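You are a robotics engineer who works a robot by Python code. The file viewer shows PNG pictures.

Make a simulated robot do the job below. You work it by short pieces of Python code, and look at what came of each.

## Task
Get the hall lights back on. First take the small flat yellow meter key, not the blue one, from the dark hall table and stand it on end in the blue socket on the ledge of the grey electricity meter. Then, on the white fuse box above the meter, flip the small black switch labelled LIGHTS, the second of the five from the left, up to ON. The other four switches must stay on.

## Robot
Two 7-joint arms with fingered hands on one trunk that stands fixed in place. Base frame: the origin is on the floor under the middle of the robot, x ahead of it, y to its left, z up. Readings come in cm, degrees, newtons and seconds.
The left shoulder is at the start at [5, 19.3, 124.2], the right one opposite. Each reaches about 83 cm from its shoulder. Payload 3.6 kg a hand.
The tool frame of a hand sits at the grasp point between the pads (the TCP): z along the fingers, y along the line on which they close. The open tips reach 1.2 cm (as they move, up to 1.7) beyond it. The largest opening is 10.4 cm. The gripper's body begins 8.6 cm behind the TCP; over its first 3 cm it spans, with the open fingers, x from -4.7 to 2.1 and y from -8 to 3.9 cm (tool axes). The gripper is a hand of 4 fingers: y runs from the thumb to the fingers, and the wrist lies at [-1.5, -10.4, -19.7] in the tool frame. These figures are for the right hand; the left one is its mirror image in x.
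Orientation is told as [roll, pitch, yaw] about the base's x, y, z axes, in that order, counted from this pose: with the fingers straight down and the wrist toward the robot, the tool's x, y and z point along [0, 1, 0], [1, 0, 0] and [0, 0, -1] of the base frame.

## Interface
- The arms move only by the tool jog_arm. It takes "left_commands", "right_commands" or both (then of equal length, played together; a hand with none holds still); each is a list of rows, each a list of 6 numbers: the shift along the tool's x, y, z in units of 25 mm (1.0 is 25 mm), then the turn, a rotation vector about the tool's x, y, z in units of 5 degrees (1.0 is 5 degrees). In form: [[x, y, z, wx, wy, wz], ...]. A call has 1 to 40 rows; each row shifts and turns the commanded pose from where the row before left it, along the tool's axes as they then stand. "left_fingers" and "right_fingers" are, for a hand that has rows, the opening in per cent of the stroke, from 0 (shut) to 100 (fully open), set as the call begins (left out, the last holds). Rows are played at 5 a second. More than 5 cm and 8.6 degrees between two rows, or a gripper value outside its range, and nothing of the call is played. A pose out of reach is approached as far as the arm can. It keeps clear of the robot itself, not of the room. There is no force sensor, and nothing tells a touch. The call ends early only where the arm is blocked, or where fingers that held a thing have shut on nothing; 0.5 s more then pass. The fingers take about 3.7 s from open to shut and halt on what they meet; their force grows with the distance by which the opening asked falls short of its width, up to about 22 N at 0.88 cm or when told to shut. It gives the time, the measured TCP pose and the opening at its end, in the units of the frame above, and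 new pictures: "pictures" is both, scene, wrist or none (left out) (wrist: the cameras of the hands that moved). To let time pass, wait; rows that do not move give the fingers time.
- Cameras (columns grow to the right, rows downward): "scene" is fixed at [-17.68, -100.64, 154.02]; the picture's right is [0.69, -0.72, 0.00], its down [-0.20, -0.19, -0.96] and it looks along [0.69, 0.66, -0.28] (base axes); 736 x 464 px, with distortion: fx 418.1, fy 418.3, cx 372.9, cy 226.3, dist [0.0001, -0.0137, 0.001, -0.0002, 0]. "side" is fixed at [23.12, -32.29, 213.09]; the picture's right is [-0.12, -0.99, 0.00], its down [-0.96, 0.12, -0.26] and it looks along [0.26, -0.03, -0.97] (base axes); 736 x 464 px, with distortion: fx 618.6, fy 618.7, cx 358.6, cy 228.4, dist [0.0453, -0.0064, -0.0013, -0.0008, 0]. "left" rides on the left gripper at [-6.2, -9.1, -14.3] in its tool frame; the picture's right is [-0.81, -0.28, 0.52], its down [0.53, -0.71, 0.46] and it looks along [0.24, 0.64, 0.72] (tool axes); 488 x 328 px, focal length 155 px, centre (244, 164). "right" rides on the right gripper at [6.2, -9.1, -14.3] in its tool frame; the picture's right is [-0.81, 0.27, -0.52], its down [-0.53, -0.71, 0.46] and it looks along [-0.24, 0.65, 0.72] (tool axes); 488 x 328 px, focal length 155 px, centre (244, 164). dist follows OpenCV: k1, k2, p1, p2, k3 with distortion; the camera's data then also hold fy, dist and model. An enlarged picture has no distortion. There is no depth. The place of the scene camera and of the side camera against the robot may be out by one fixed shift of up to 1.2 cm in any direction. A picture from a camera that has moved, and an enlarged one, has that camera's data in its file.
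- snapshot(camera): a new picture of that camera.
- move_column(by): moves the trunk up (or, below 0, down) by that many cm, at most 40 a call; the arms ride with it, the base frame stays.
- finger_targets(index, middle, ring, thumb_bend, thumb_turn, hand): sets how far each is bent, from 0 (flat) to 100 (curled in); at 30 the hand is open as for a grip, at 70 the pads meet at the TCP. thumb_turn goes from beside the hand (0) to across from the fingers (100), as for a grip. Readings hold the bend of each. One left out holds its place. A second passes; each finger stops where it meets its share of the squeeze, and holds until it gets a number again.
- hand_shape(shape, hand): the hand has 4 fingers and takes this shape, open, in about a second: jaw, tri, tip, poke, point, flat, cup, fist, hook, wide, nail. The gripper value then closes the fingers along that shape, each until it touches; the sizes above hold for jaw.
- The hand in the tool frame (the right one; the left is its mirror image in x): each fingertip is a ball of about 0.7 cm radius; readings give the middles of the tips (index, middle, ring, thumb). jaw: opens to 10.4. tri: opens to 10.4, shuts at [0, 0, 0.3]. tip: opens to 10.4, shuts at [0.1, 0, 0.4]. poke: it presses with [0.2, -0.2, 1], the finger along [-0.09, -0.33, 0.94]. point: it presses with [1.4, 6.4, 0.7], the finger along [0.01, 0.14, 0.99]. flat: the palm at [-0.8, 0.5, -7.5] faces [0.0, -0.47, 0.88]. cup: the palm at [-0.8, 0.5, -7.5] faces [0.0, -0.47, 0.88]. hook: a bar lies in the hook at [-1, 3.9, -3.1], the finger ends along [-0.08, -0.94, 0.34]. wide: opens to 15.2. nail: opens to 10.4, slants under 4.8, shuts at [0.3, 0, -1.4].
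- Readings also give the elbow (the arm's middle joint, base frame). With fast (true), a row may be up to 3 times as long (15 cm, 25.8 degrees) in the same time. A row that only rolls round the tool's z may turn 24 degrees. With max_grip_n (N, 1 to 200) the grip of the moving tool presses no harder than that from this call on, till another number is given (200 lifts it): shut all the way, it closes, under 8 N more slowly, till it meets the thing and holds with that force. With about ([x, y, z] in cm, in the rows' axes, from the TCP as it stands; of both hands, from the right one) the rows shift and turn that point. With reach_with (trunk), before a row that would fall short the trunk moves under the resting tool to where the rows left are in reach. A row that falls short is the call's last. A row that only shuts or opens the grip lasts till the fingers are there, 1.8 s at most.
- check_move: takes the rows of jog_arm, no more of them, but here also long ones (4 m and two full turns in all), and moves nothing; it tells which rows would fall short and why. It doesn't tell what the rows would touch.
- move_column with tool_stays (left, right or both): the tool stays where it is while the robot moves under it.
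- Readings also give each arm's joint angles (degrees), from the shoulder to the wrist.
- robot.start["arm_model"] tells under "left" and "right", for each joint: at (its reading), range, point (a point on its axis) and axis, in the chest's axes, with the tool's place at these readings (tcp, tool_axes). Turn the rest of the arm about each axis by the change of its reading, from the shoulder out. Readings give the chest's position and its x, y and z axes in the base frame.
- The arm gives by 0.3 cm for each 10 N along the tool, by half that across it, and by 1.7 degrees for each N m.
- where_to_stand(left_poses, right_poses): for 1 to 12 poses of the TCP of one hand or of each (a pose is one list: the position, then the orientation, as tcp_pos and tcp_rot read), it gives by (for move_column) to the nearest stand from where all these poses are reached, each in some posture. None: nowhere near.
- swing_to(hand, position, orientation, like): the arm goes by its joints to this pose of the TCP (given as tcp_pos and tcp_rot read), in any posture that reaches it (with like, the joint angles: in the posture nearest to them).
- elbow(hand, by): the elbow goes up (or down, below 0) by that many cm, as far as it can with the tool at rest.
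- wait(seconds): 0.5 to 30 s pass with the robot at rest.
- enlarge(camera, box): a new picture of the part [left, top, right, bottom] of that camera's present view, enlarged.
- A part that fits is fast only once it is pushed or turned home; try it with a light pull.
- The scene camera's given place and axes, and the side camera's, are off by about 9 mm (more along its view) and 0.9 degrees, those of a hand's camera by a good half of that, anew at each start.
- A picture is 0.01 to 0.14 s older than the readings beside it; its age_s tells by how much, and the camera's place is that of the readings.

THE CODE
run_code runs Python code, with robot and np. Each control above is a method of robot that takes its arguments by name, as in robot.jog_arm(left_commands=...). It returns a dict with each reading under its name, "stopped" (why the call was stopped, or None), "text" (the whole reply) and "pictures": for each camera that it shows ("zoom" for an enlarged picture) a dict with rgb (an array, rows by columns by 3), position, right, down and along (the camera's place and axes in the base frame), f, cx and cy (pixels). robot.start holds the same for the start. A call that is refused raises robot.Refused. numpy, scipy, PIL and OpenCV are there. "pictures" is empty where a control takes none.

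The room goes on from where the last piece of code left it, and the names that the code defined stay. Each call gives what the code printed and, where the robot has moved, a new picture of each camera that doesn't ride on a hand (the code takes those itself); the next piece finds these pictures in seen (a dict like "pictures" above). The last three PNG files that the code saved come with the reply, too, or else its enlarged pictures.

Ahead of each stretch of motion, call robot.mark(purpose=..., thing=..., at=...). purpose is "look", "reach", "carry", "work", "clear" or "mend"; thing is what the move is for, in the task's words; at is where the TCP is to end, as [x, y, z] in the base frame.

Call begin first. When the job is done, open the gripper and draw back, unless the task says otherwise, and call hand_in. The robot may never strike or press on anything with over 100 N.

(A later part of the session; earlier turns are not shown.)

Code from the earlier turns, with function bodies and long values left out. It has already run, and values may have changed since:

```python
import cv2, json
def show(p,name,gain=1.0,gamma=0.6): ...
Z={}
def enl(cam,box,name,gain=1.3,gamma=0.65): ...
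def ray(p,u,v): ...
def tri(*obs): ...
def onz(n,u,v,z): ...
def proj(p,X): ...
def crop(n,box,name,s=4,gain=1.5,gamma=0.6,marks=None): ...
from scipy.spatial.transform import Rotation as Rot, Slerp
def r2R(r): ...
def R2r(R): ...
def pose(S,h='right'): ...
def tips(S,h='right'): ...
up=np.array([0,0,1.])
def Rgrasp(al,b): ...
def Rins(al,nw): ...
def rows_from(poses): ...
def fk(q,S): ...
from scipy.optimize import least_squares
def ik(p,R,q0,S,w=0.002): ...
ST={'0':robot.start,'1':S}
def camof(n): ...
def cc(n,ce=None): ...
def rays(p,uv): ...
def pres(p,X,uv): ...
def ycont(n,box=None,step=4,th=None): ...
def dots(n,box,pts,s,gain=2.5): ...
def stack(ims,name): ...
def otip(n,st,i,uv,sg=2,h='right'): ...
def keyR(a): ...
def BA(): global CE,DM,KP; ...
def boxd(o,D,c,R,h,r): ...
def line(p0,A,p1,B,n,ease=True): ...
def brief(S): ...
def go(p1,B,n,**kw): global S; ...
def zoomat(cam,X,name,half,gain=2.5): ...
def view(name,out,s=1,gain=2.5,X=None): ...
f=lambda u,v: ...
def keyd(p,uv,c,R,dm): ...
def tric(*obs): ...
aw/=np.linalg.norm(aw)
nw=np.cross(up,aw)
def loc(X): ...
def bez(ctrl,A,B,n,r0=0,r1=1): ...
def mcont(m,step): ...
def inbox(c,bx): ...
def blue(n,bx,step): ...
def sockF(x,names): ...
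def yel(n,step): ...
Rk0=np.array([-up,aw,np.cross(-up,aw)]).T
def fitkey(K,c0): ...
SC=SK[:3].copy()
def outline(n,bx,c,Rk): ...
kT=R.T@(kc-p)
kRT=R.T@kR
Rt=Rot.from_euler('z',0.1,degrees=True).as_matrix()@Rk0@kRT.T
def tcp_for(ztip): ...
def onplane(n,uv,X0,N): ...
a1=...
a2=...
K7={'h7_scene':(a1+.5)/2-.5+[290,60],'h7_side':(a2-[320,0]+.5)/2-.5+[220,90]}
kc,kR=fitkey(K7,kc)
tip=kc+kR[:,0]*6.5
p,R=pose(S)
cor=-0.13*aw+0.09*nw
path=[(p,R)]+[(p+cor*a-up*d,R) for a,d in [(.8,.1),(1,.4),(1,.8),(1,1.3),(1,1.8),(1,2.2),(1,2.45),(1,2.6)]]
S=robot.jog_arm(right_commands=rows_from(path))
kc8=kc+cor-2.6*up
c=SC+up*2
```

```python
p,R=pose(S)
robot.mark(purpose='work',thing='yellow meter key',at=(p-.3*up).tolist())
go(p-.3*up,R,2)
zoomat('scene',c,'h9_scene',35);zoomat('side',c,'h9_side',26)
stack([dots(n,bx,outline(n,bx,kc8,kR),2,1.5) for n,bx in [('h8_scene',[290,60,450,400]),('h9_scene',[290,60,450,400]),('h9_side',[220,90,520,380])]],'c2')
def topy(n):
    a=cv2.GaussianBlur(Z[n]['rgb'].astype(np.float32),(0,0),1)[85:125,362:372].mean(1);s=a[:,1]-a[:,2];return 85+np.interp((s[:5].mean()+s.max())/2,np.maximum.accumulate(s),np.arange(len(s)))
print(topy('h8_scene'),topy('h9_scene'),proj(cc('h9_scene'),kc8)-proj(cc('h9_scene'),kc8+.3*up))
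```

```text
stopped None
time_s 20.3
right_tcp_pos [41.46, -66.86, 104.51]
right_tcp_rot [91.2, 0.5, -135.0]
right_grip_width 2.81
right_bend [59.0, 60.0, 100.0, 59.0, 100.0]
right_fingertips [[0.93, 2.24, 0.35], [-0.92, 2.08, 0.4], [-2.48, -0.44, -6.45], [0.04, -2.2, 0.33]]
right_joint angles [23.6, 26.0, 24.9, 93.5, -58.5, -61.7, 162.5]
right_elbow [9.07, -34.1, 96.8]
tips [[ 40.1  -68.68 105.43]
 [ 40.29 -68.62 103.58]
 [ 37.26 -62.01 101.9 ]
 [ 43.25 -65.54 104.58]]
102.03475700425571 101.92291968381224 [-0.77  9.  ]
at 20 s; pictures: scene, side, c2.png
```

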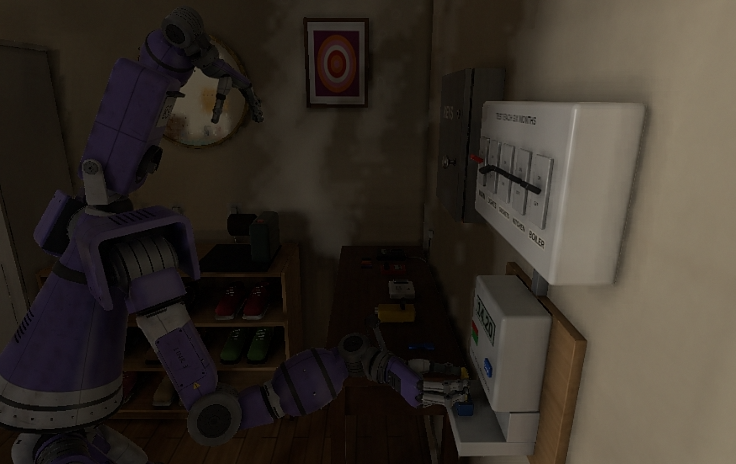

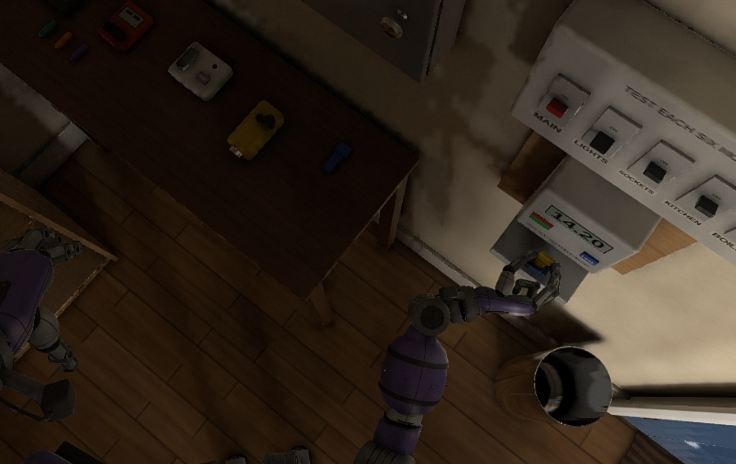

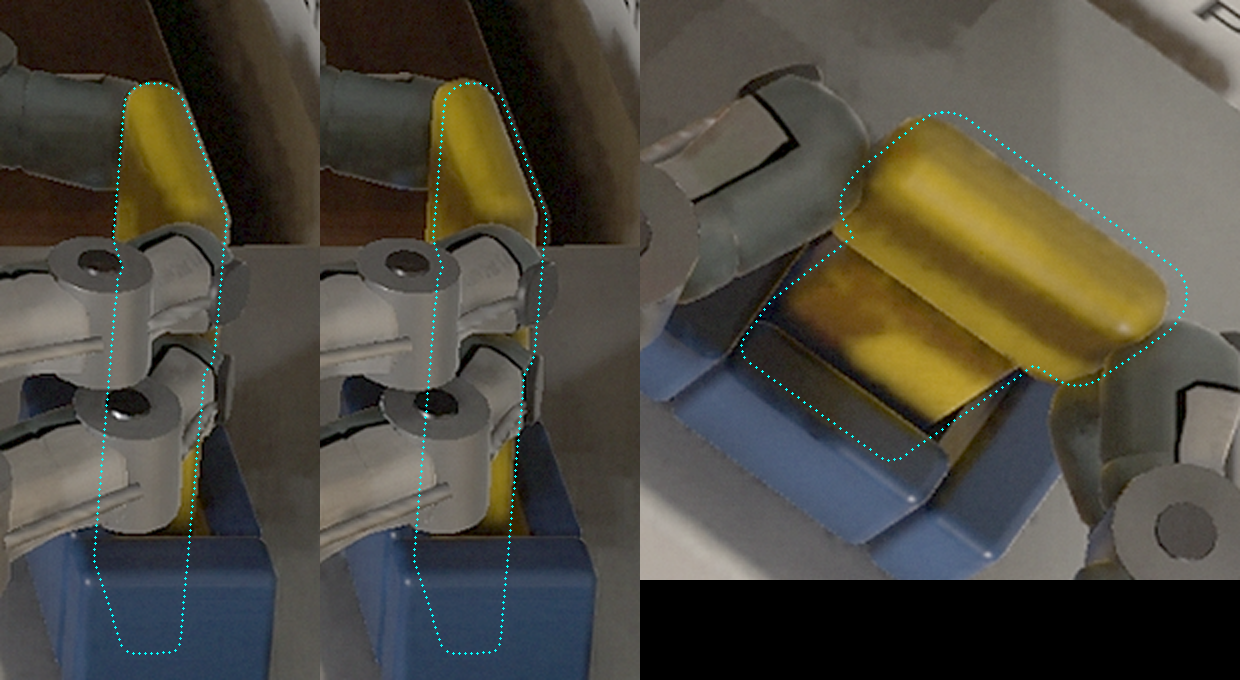

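```python
L0=np.array([48.6,-64.1,143])
zoomat('scene',L0,'l_scene',18);zoomat('side',L0,'l_side',28)
view('l_scene','e1',2,1.8);view('l_side','e2',2,1.8)
print(Z['l_scene']['f'],Z['l_side']['f'])
```

```text
5345.4 5098.9
at 20 s; pictures: e1.png, e2.png
```

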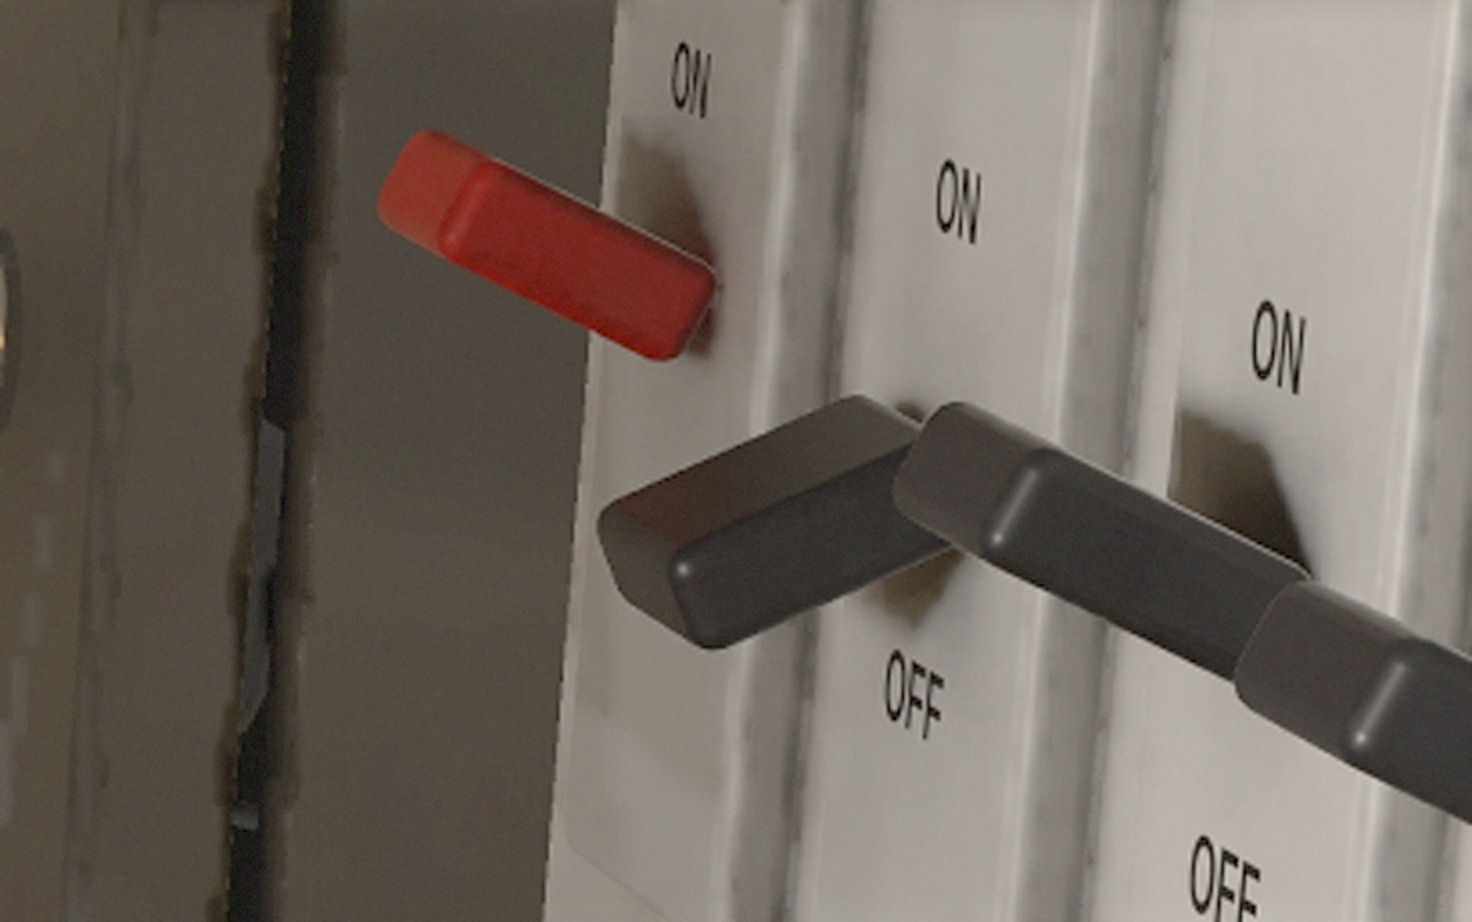

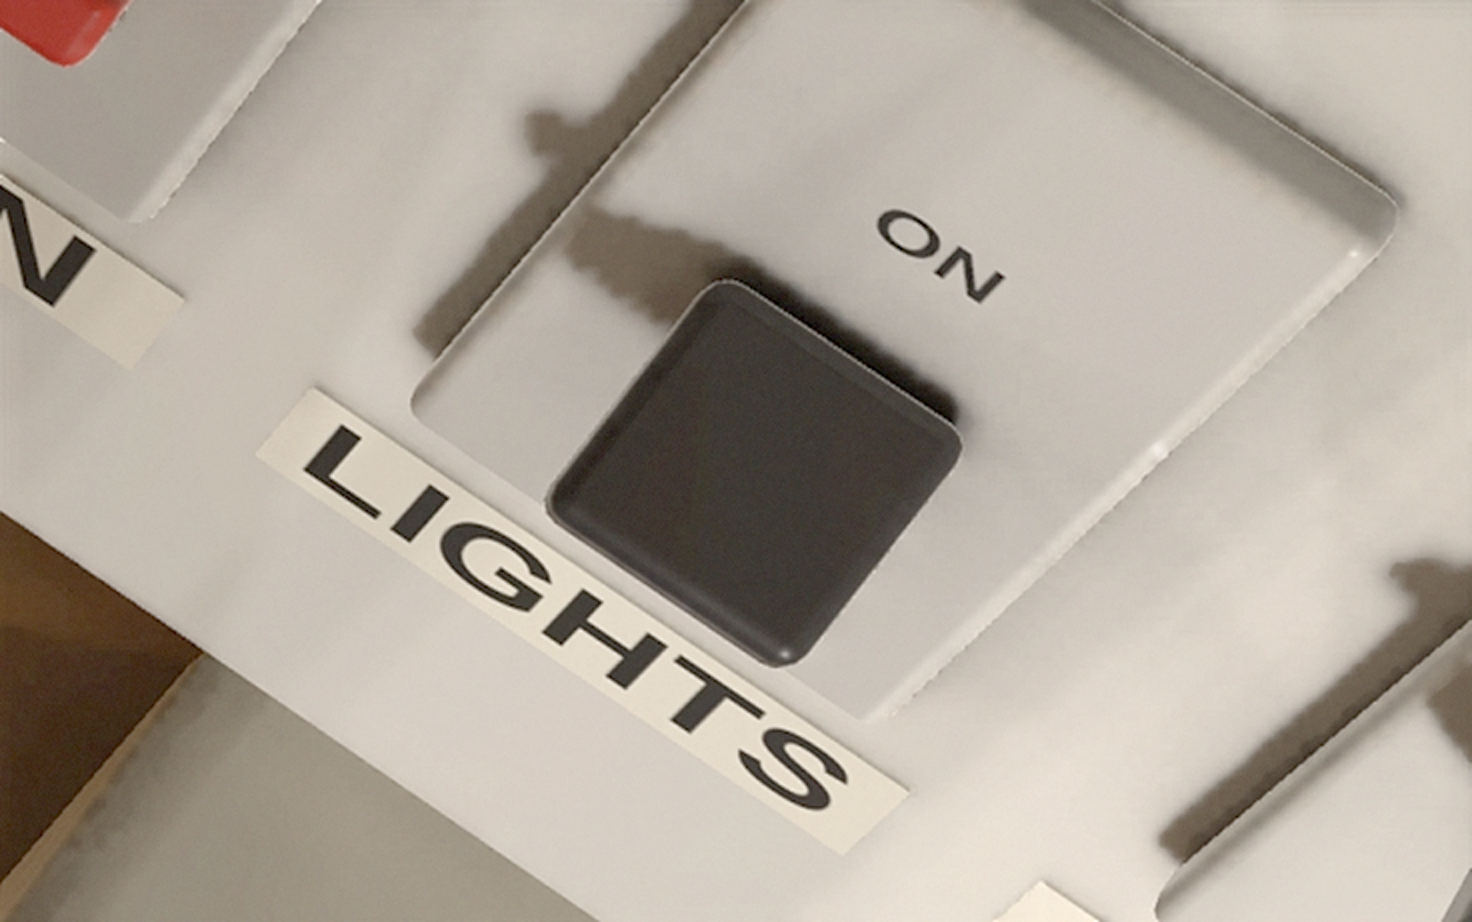

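```python
LC={'l_scene':np.array([(597,524),(610,504),(680,472),(780,426),(858,394),(900,413),(606,560),(630,600),(670,627),(712,649),(780,622),(870,582),(935,554)])/2-.25,
'l_side':np.array([(725,278),(800,320),(880,372),(940,410),(963,443),(920,515),(860,592),(815,648),(778,667),(700,622),(620,568),(570,535),(546,503),(590,436),(650,357),(695,297)])/2-.25}
def levR(a):
    a=np.radians(a);x=-nw*np.cos(a)+up*np.sin(a);return np.array([x,aw,np.cross(x,aw)]).T
def levd(n,uv,x):
    p=cc(n);R=levR(x[3]);return boxd(p['position'],rays(p,uv)[0],x[:3]+R[:,0]*x[4]/2,R,x[4:7]/2,.18)
r=least_squares(lambda x:np.concatenate([levd(n,LC[n],x) for n in LC])/.02,np.r_[49.6,-65,143.2,-25,2.3,2,.9]);LV=r.x;print(LV,r.cost,loc(LV[:3]),loc(LV[:3]+levR(LV[3])[:,0]*LV[4]))
print('plate',loc(tric(('l_scene',479,101),('l_side',470,127))[0]))
mc=np.array([(428,129),(377,205),(395,165),(420,243),(520,294),(620,344),(662,361),(716,285),(640,224),(540,179)])/2-.25
r=least_squares(lambda y:levd('l_scene',mc,np.r_[LV[:3]+aw*y[0],y[1],LV[4:]]),[-6.7,25]);print(r.x)
p,R=pose(S)
for al,yw in [(0,0),(-15,0),(0,-15),(-15,-15),(-25,-20)]:
    Rl=Rot.from_euler('z',yw,degrees=True).as_matrix()@Rins(al,nw);t=LV[:3]-2.3*nw-2.5*up
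    q,e=ik(t,Rl,np.array(S['right_joint angles']),S);print(al,yw,q,e,fk(q,S)[2][3])
    print(robot.check_move(right_commands=rows_from([(p,R),(p-6*nw,R),(t-5*nw,Rl),(t,Rl),(t+3*up,Rl),(t-12*nw,Rl)]))['text'].split('\n')[0])
```

```text
[ 49.37 -64.87 143.04 -25.41   2.09   2.19   0.75] 46.864381918130285 [ -6.88   3.29 143.04] [ -6.88   1.4  142.15]
plate [ -6.89   3.36 144.76]
[-6.75 29.57]
0 0 [ 79.26  35.29   9.16  94.15 -46.39 -81.9  111.74] 0.0010825365823108955 [ 27.98 -37.7  113.61]
every row is in reach
-15 0 [ 70.32  36.21  10.76  95.26 -52.52 -70.61 129.48] 0.0008162354247493918 [ 25.77 -38.17 110.37]
every row is in reach
0 -15 [ 86.63  26.92   8.73  80.97 -70.31 -81.5  119.25] 0.0010167234871574472 [ 31.36 -33.82 115.67]
every row is in reach
-15 -15 [ 78.64  29.35   8.42  82.27 -75.14 -73.8  136.21] 0.0008767482896465473 [ 29.38 -34.96 112.42]
every row is in reach
-25 -20 [ 78.02  30.8    5.71  74.51 -86.05 -73.68 152.65] 0.0011605621854665325 [ 28.98 -35.52 112.35]
every row is in reach
at 20 s; pictures: scene, side
```

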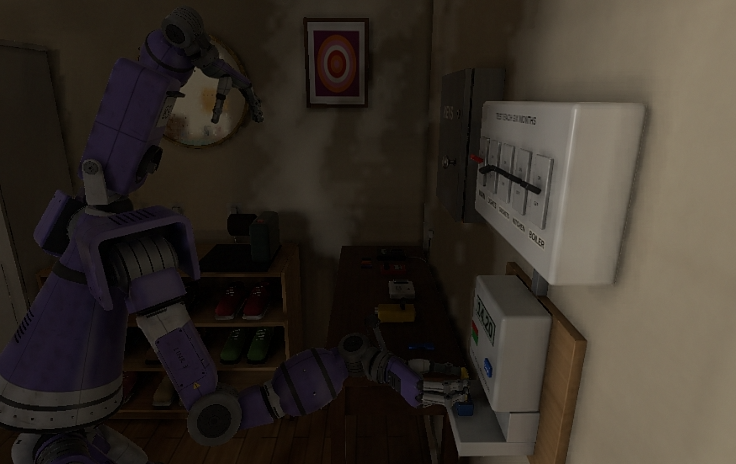

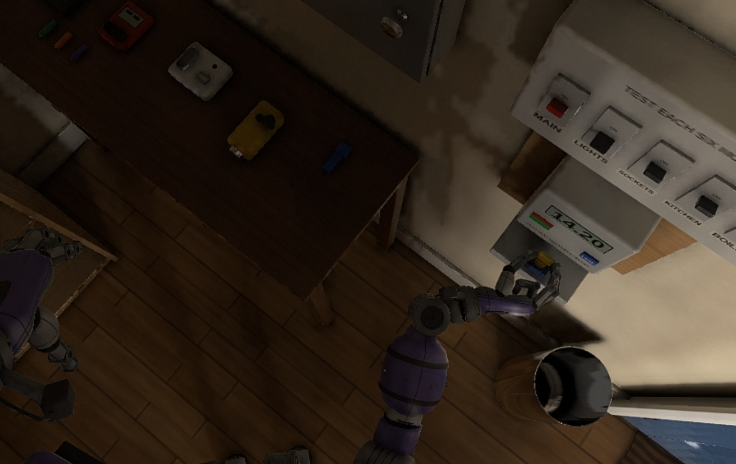

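```python
p,R=pose(S);Rl=Rins(-15,nw);t=LV[:3]-5.5*nw-4*up
robot.mark(purpose='clear',thing='yellow meter key',at=p.tolist())
S=robot.jog_arm(right_commands=[[0]*6],right_fingers=50);brief(S)
assert S['right_grip_width']>4.3
p,R=pose(S)
robot.mark(purpose='reach',thing='LIGHTS switch',at=t.tolist())
path=bez([p,p-9*nw+.5*up,t-5*nw-12*up,t],R,Rl,18,0.15,1)
print(np.array([loc(q[0]) for q in path]))
S=robot.jog_arm(right_commands=rows_from(path));brief(S)
S=robot.hand_shape(shape='poke',hand='right');brief(S);ST['10']=S
print(loc(tips(S)))
zoomat('scene',SC+3*up,'h10k',35);view('h10k','e1',1,1.8)
zoomat('scene',t+2*nw,'h10_scene',45);zoomat('side',t+nw,'h10_side',60)
view('h10_scene','e2',1,1.8,tips(S));view('h10_side','e3',1,1.8,tips(S))
```

```text
stopped None
time_s 21.7
right_tcp_pos [41.47, -66.73, 104.2]
right_tcp_rot [91.1, 0.6, -135.0]
right_grip_width 5.12
right_bend [50.0, 50.0, 95.0, 50.0, 100.0]
right_fingertips [[0.9, 3.33, 0.35], [-1.0, 3.31, 0.38], [-2.51, -0.64, -5.68], [-0.09, -3.41, 0.24]]
right_joint angles [23.5, 26.0, 24.9, 93.4, -58.5, -61.7, 162.6]
right_elbow [9.03, -33.93, 97.05]
tips [[ 39.34 -69.33 105.07]
 [ 39.42 -69.35 103.17]
 [ 37.96 -62.28 101.59]
 [ 44.05 -64.49 104.15]]
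[[  0.01  -1.   104.2 ]
 [ -0.    -1.6  104.27]
 [ -0.06  -2.43 104.5 ]
 [ -0.19  -3.39 105.  ]
 [ -0.44  -4.37 105.89]
 [ -0.81  -5.27 107.24]
 [ -1.32  -6.01 109.1 ]
 [ -1.95  -6.54 111.44]
 [ -2.67  -6.82 114.21]
 [ -3.43  -6.86 117.31]
 [ -4.2   -6.65 120.6 ]
 [ -4.92  -6.25 123.93]
 [ -5.55  -5.7  127.17]
 [ -6.06  -5.04 130.17]
 [ -6.43  -4.34 132.84]
 [ -6.68  -3.66 135.09]
 [ -6.81  -3.05 136.88]
 [ -6.87  -2.55 138.2 ]
 [ -6.88  -2.21 139.04]]
stopped None
time_s 25.7
right_tcp_pos [45.62, -61.21, 139.02]
right_tcp_rot [104.8, 0.0, -134.7]
right_grip_width 5.17
right_bend [50.0, 50.0, 95.0, 50.0, 100.0]
right_fingertips [[0.9, 3.33, 0.35], [-1.0, 3.31, 0.38], [-2.51, -0.64, -5.68], [-0.09, -3.41, 0.24]]
right_joint angles [63.9, 37.9, 10.8, 103.9, -50.3, -76.4, 128.9]
right_elbow [23.6, -38.8, 108.44]
tips [[ 43.35 -63.65 139.98]
 [ 43.73 -64.   138.15]
 [ 42.62 -57.34 135.14]
 [ 48.2  -58.97 138.99]]
stopped None
time_s 27.3
right_tcp_pos [45.61, -61.2, 139.01]
right_tcp_rot [105.0, -0.1, -134.7]
right_grip_width 0.0
right_bend [69.0, 90.0, 91.0, 100.0, 93.0]
right_fingertips [[0.21, 0.39, 0.34], [-0.85, -0.27, -4.22], [-2.51, -0.68, -4.94], [1.24, -0.04, -3.72]]
right_joint angles [63.8, 37.8, 10.8, 104.0, -50.3, -76.4, 128.9]
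right_elbow [23.76, -38.72, 108.48]
tips [[ 45.53 -61.67 139.3 ]
 [ 43.06 -58.3  137.1 ]
 [ 43.15 -57.82 135.31]
 [ 42.86 -58.42 139.24]]
[[ -6.44  -1.69 139.3 ]
 [ -7.09  -5.82 137.1 ]
 [ -7.49  -6.09 135.31]
 [ -6.86  -5.88 139.24]]
h10_scene [[333.51 227.04]
 [207.73 284.5 ]
 [195.72 330.96]
 [210.4  225.63]]
h10_side [[382.19 248.98]
 [274.58 352.63]
 [244.47 366.91]
 [299.24 338.64]]
at 27 s; pictures: scene, side, e1.png, e2.png, e3.png
```

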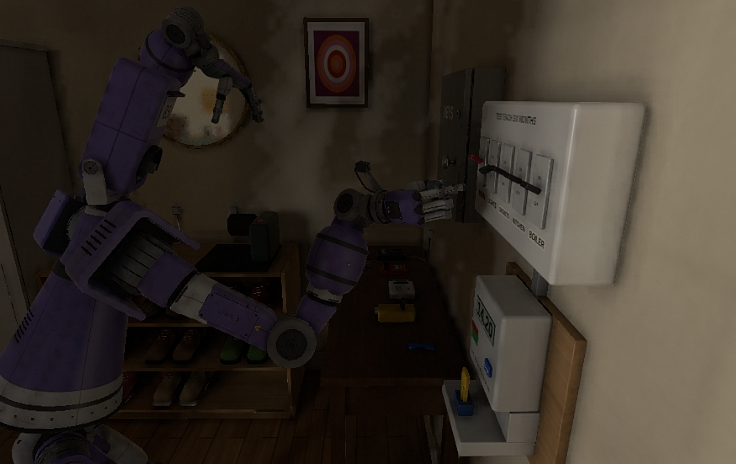

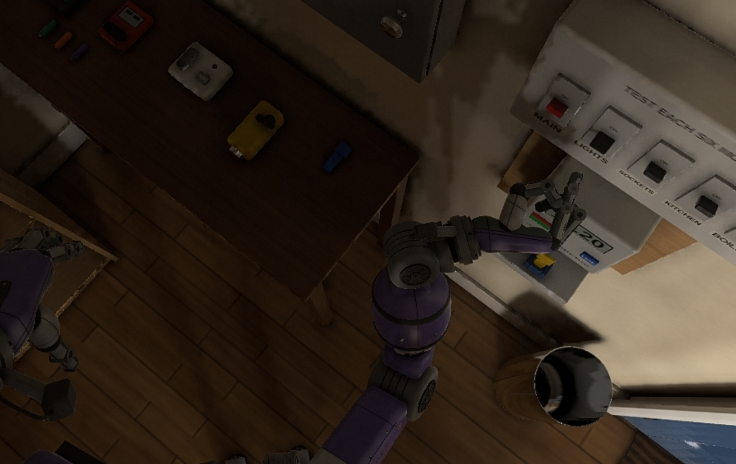

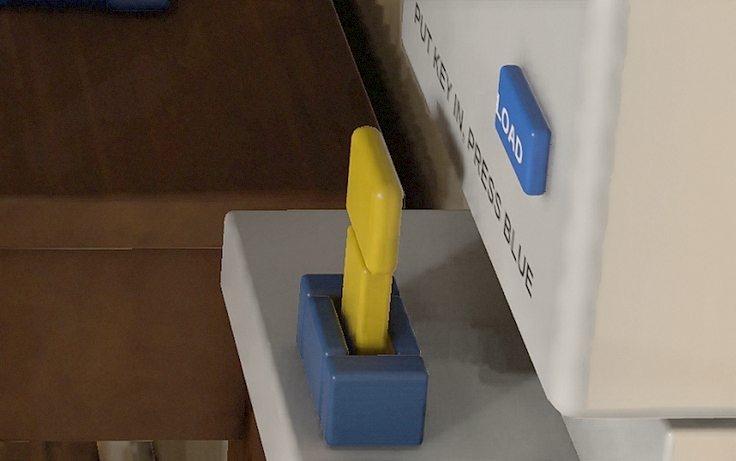

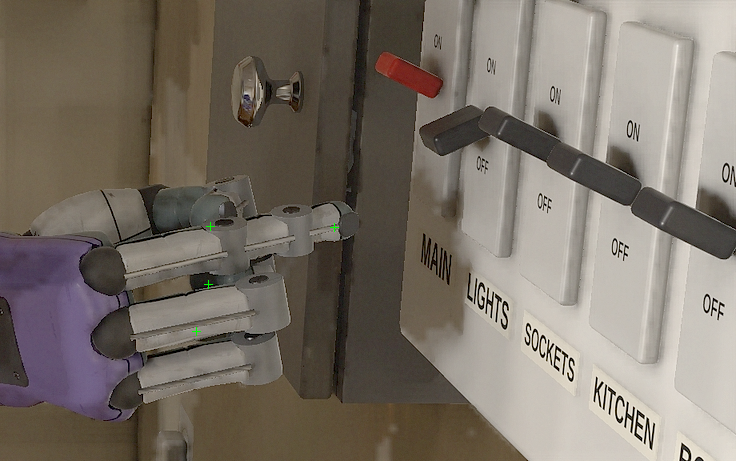

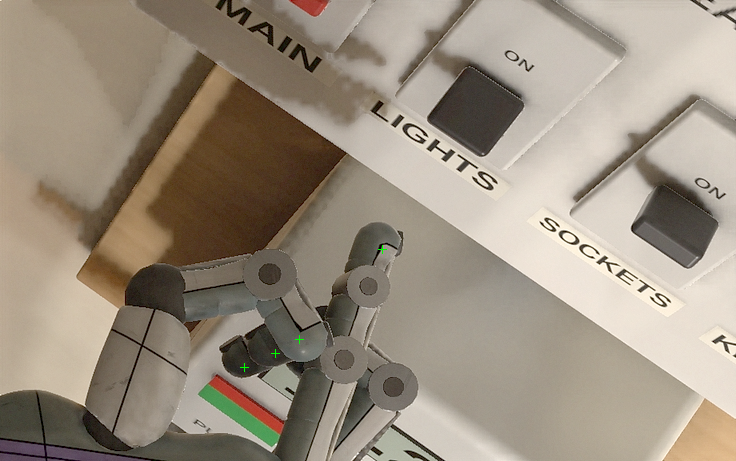

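```python
ft,e=tric(('h10_scene',334,219),('h10_side',379,244));print(loc(ft),e)
p,R=pose(S);off=p-ft
A=LV[:3]-1.6*nw-2.4*up+off;B=LV[:3]-1.6*nw-0.6*up+off
robot.mark(purpose='work',thing='LIGHTS switch',at=B.tolist())
path=bez([p,A-1.0*up-.6*nw,A-.8*up,A],R,R,6)+line(A,R,B,R,6,ease=False)[1:]
print(np.array([loc(q[0]-off) for q in path]))
S=robot.jog_arm(right_commands=rows_from(path));brief(S);print(loc(tips(S)))
zoomat('scene',L0,'l2_scene',30);zoomat('side',L0,'l2_side',55)
view('l2_scene','e1',1,1.2);view('l2_side','e2',1,1.2)
```

```text
[ -6.63  -1.68 139.53] [0.04 0.04]
[[ -6.63  -1.68 139.53]
 [ -6.7   -0.9  139.57]
 [ -6.79   0.18 139.66]
 [ -6.85   1.04 139.83]
 [ -6.87   1.51 140.1 ]
 [ -6.88   1.67 140.42]
 [ -6.88   1.69 140.64]
 [ -6.88   1.69 140.94]
 [ -6.88   1.69 141.24]
 [ -6.88   1.69 141.54]
 [ -6.88   1.69 141.84]
 [ -6.88   1.69 142.14]
 [ -6.88   1.69 142.44]]
stopped None
time_s 30.3
right_tcp_pos [48.14, -63.3, 142.05]
right_tcp_rot [104.9, 0.0, -134.7]
right_grip_width 0.0
right_bend [71.0, 93.0, 95.0, 100.0, 100.0]
right_fingertips [[0.3, -0.22, 0.16], [-0.9, -0.3, -4.69], [-2.52, -0.69, -5.47], [0.62, -0.31, -4.09]]
right_joint angles [73.4, 39.2, 6.8, 93.2, -50.3, -72.9, 130.2]
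right_elbow [25.87, -39.09, 112.01]
tips [[ 48.35 -63.2  142.38]
 [ 45.29 -60.06 139.97]
 [ 45.33 -59.55 138.21]
 [ 45.44 -60.19 141.6 ]]
[[ -7.35   1.39 142.38]
 [ -7.41  -2.99 139.97]
 [ -7.8   -3.33 138.21]
 [ -7.43  -2.8  141.6 ]]
at 30 s; pictures: scene, side, e1.png, e2.png
```

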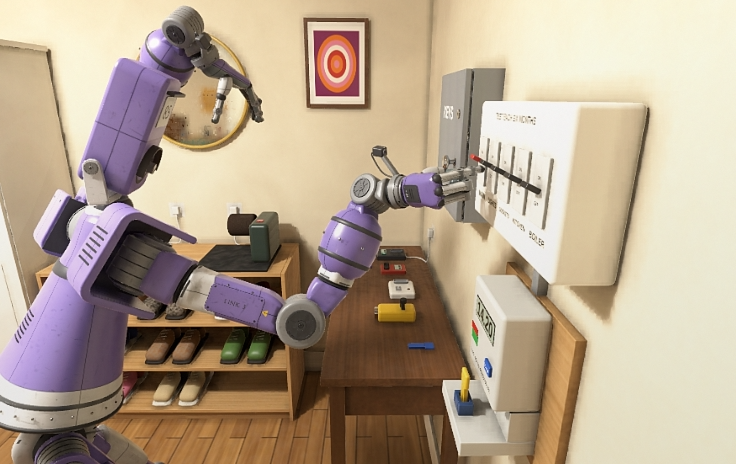

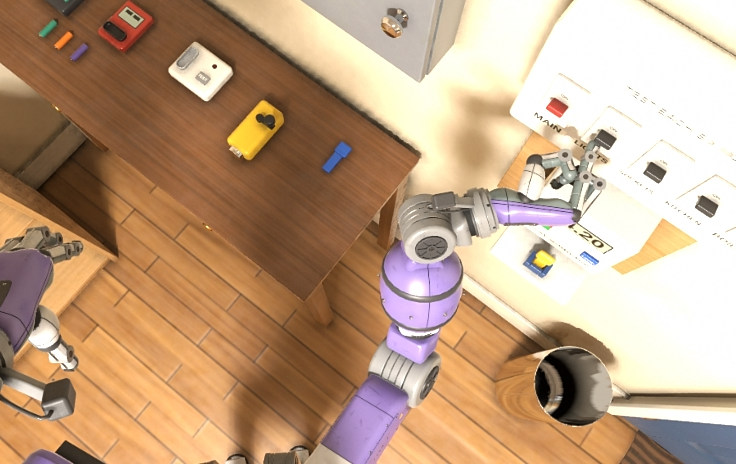

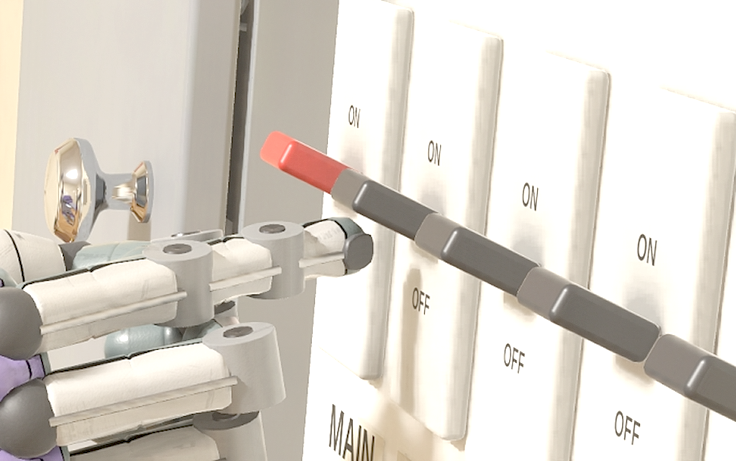

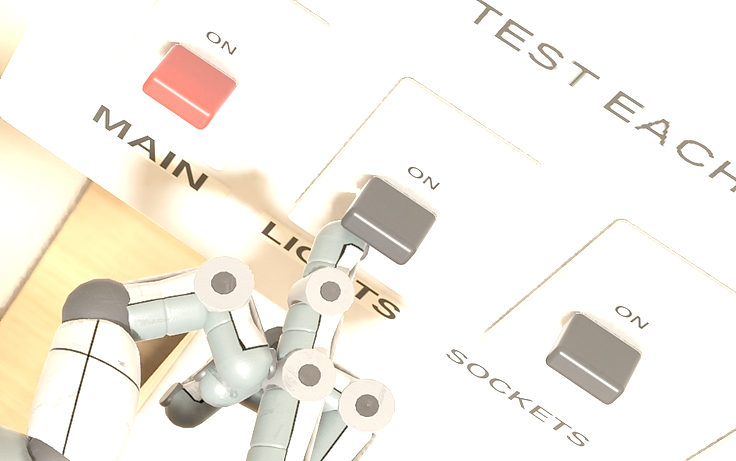

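```python
p,R=pose(S);t=p-16*nw-4*up
robot.mark(purpose='clear',thing='LIGHTS switch',at=t.tolist())
print(robot.check_move(right_commands=rows_from([(p,R),(t,R)]))['text'])
go(t,R,8,right_fingers=100)
S=robot.hand_shape(shape='jaw',hand='right');brief(S)
enl('scene',[465,120,565,250],'end_f',1,1.3)
zoomat('scene',SC+3*up,'end_k',35);view('end_k','e1',1,.8)
zoomat('side',SC+3*up,'end_k2',35);view('end_k2','e2',1,.8)
```

```text
every row is in reach
right fingertips at the last pose, as now bent (base frame): [[37.1, -51.9, 138.4], [34.0, -48.7, 135.9], [34.0, -48.2, 134.2], [34.1, -48.8, 137.6]]
stopped None
time_s 32.3
right_tcp_pos [36.59, -51.94, 138.12]
right_tcp_rot [104.7, 0.0, -134.7]
right_grip_width 0.0
right_bend [71.0, 93.0, 95.0, 100.0, 100.0]
right_fingertips [[0.29, -0.03, 0.25], [-0.9, -0.3, -4.69], [-2.52, -0.69, -5.47], [0.62, -0.31, -4.09]]
right_joint angles [54.8, 34.3, 11.7, 132.9, -52.6, -91.9, 114.2]
right_elbow [21.22, -37.19, 105.0]
tips [[ 36.73 -52.04 138.46]
 [ 33.74 -48.7  136.06]
 [ 33.77 -48.18 134.29]
 [ 33.88 -48.83 137.68]]
stopped None
time_s 33.2
right_tcp_pos [36.64, -51.97, 138.13]
right_tcp_rot [104.9, 0.0, -134.7]
right_grip_width 9.34
right_bend [33.0, 36.0, 34.0, 34.0, 98.0]
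right_fingertips [[0.53, 5.4, 0.36], [-1.06, 5.05, 0.34], [-2.76, 5.45, 0.18], [-0.06, -5.54, 0.22]]
right_joint angles [54.9, 34.3, 11.7, 132.8, -52.7, -91.8, 114.2]
right_elbow [21.88, -37.15, 104.72]
tips [[ 32.99 -55.96 138.73]
 [ 33.52 -55.98 137.19]
 [ 33.43 -56.47 135.51]
 [ 40.7  -48.19 138.13]]
end_f {'position': array([ -17.68, -100.64,  154.02]), 'right': array([ 0.69, -0.72,  0.  ]), 'down': array([-0.2 , -0.19, -0.96]), 'along': array([ 0.69,  0.66, -0.28]), 'f': 1479.8, 'cx': -135.7, 'cy': 376.9, 'age_s': 0.046} (461, 736, 3)
at 34 s; pictures: scene, side, end_f.png, e1.png, e2.png
```

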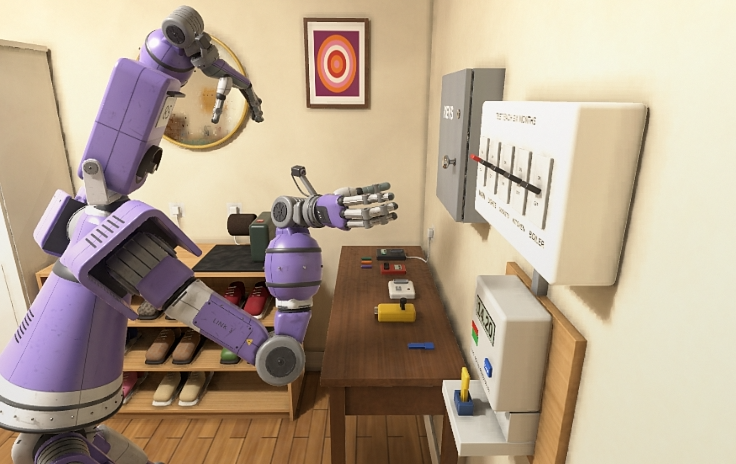

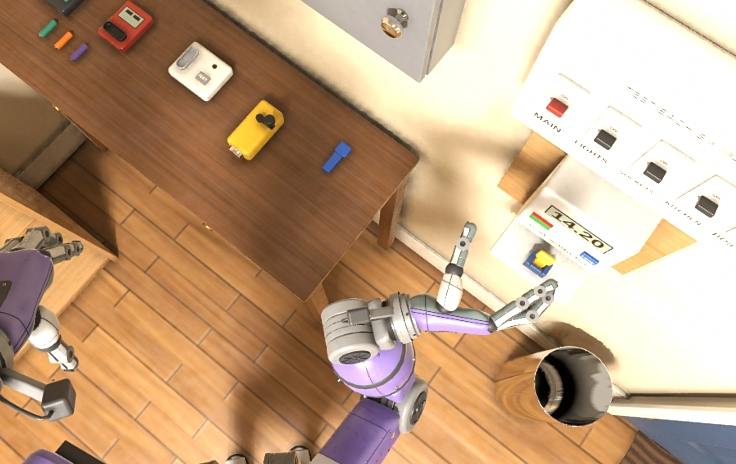

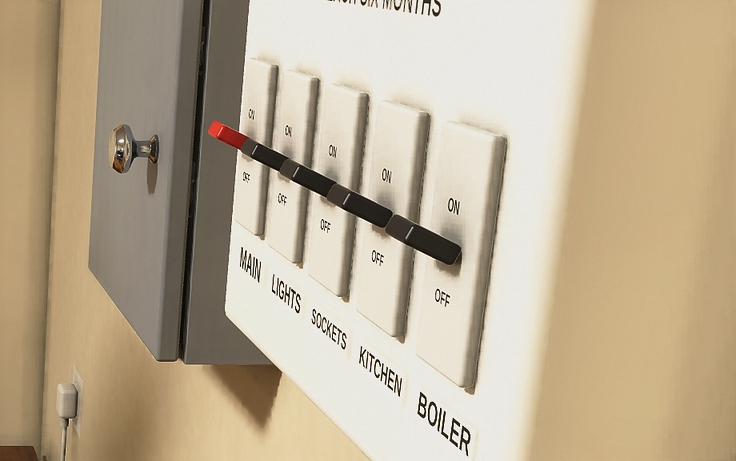

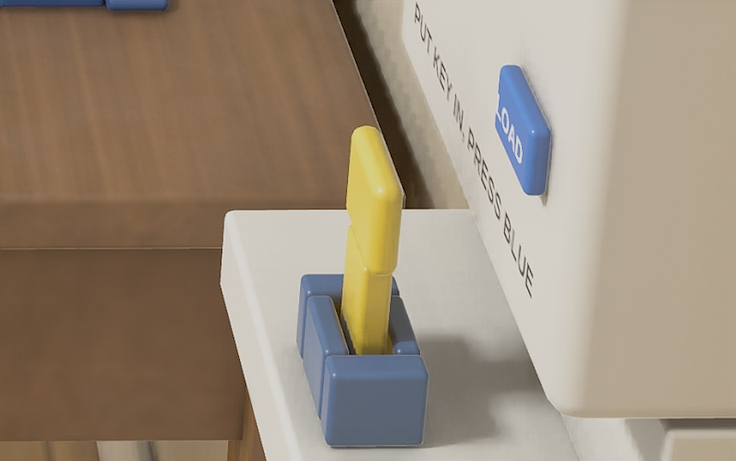

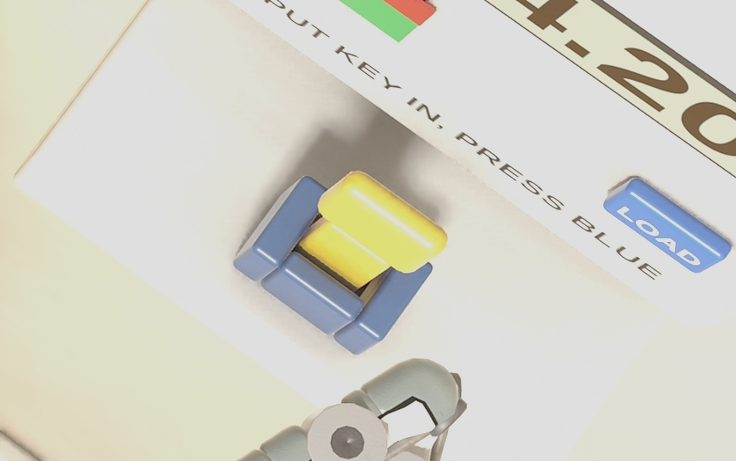

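Request:
hand_in()

```text
Handed in.
```

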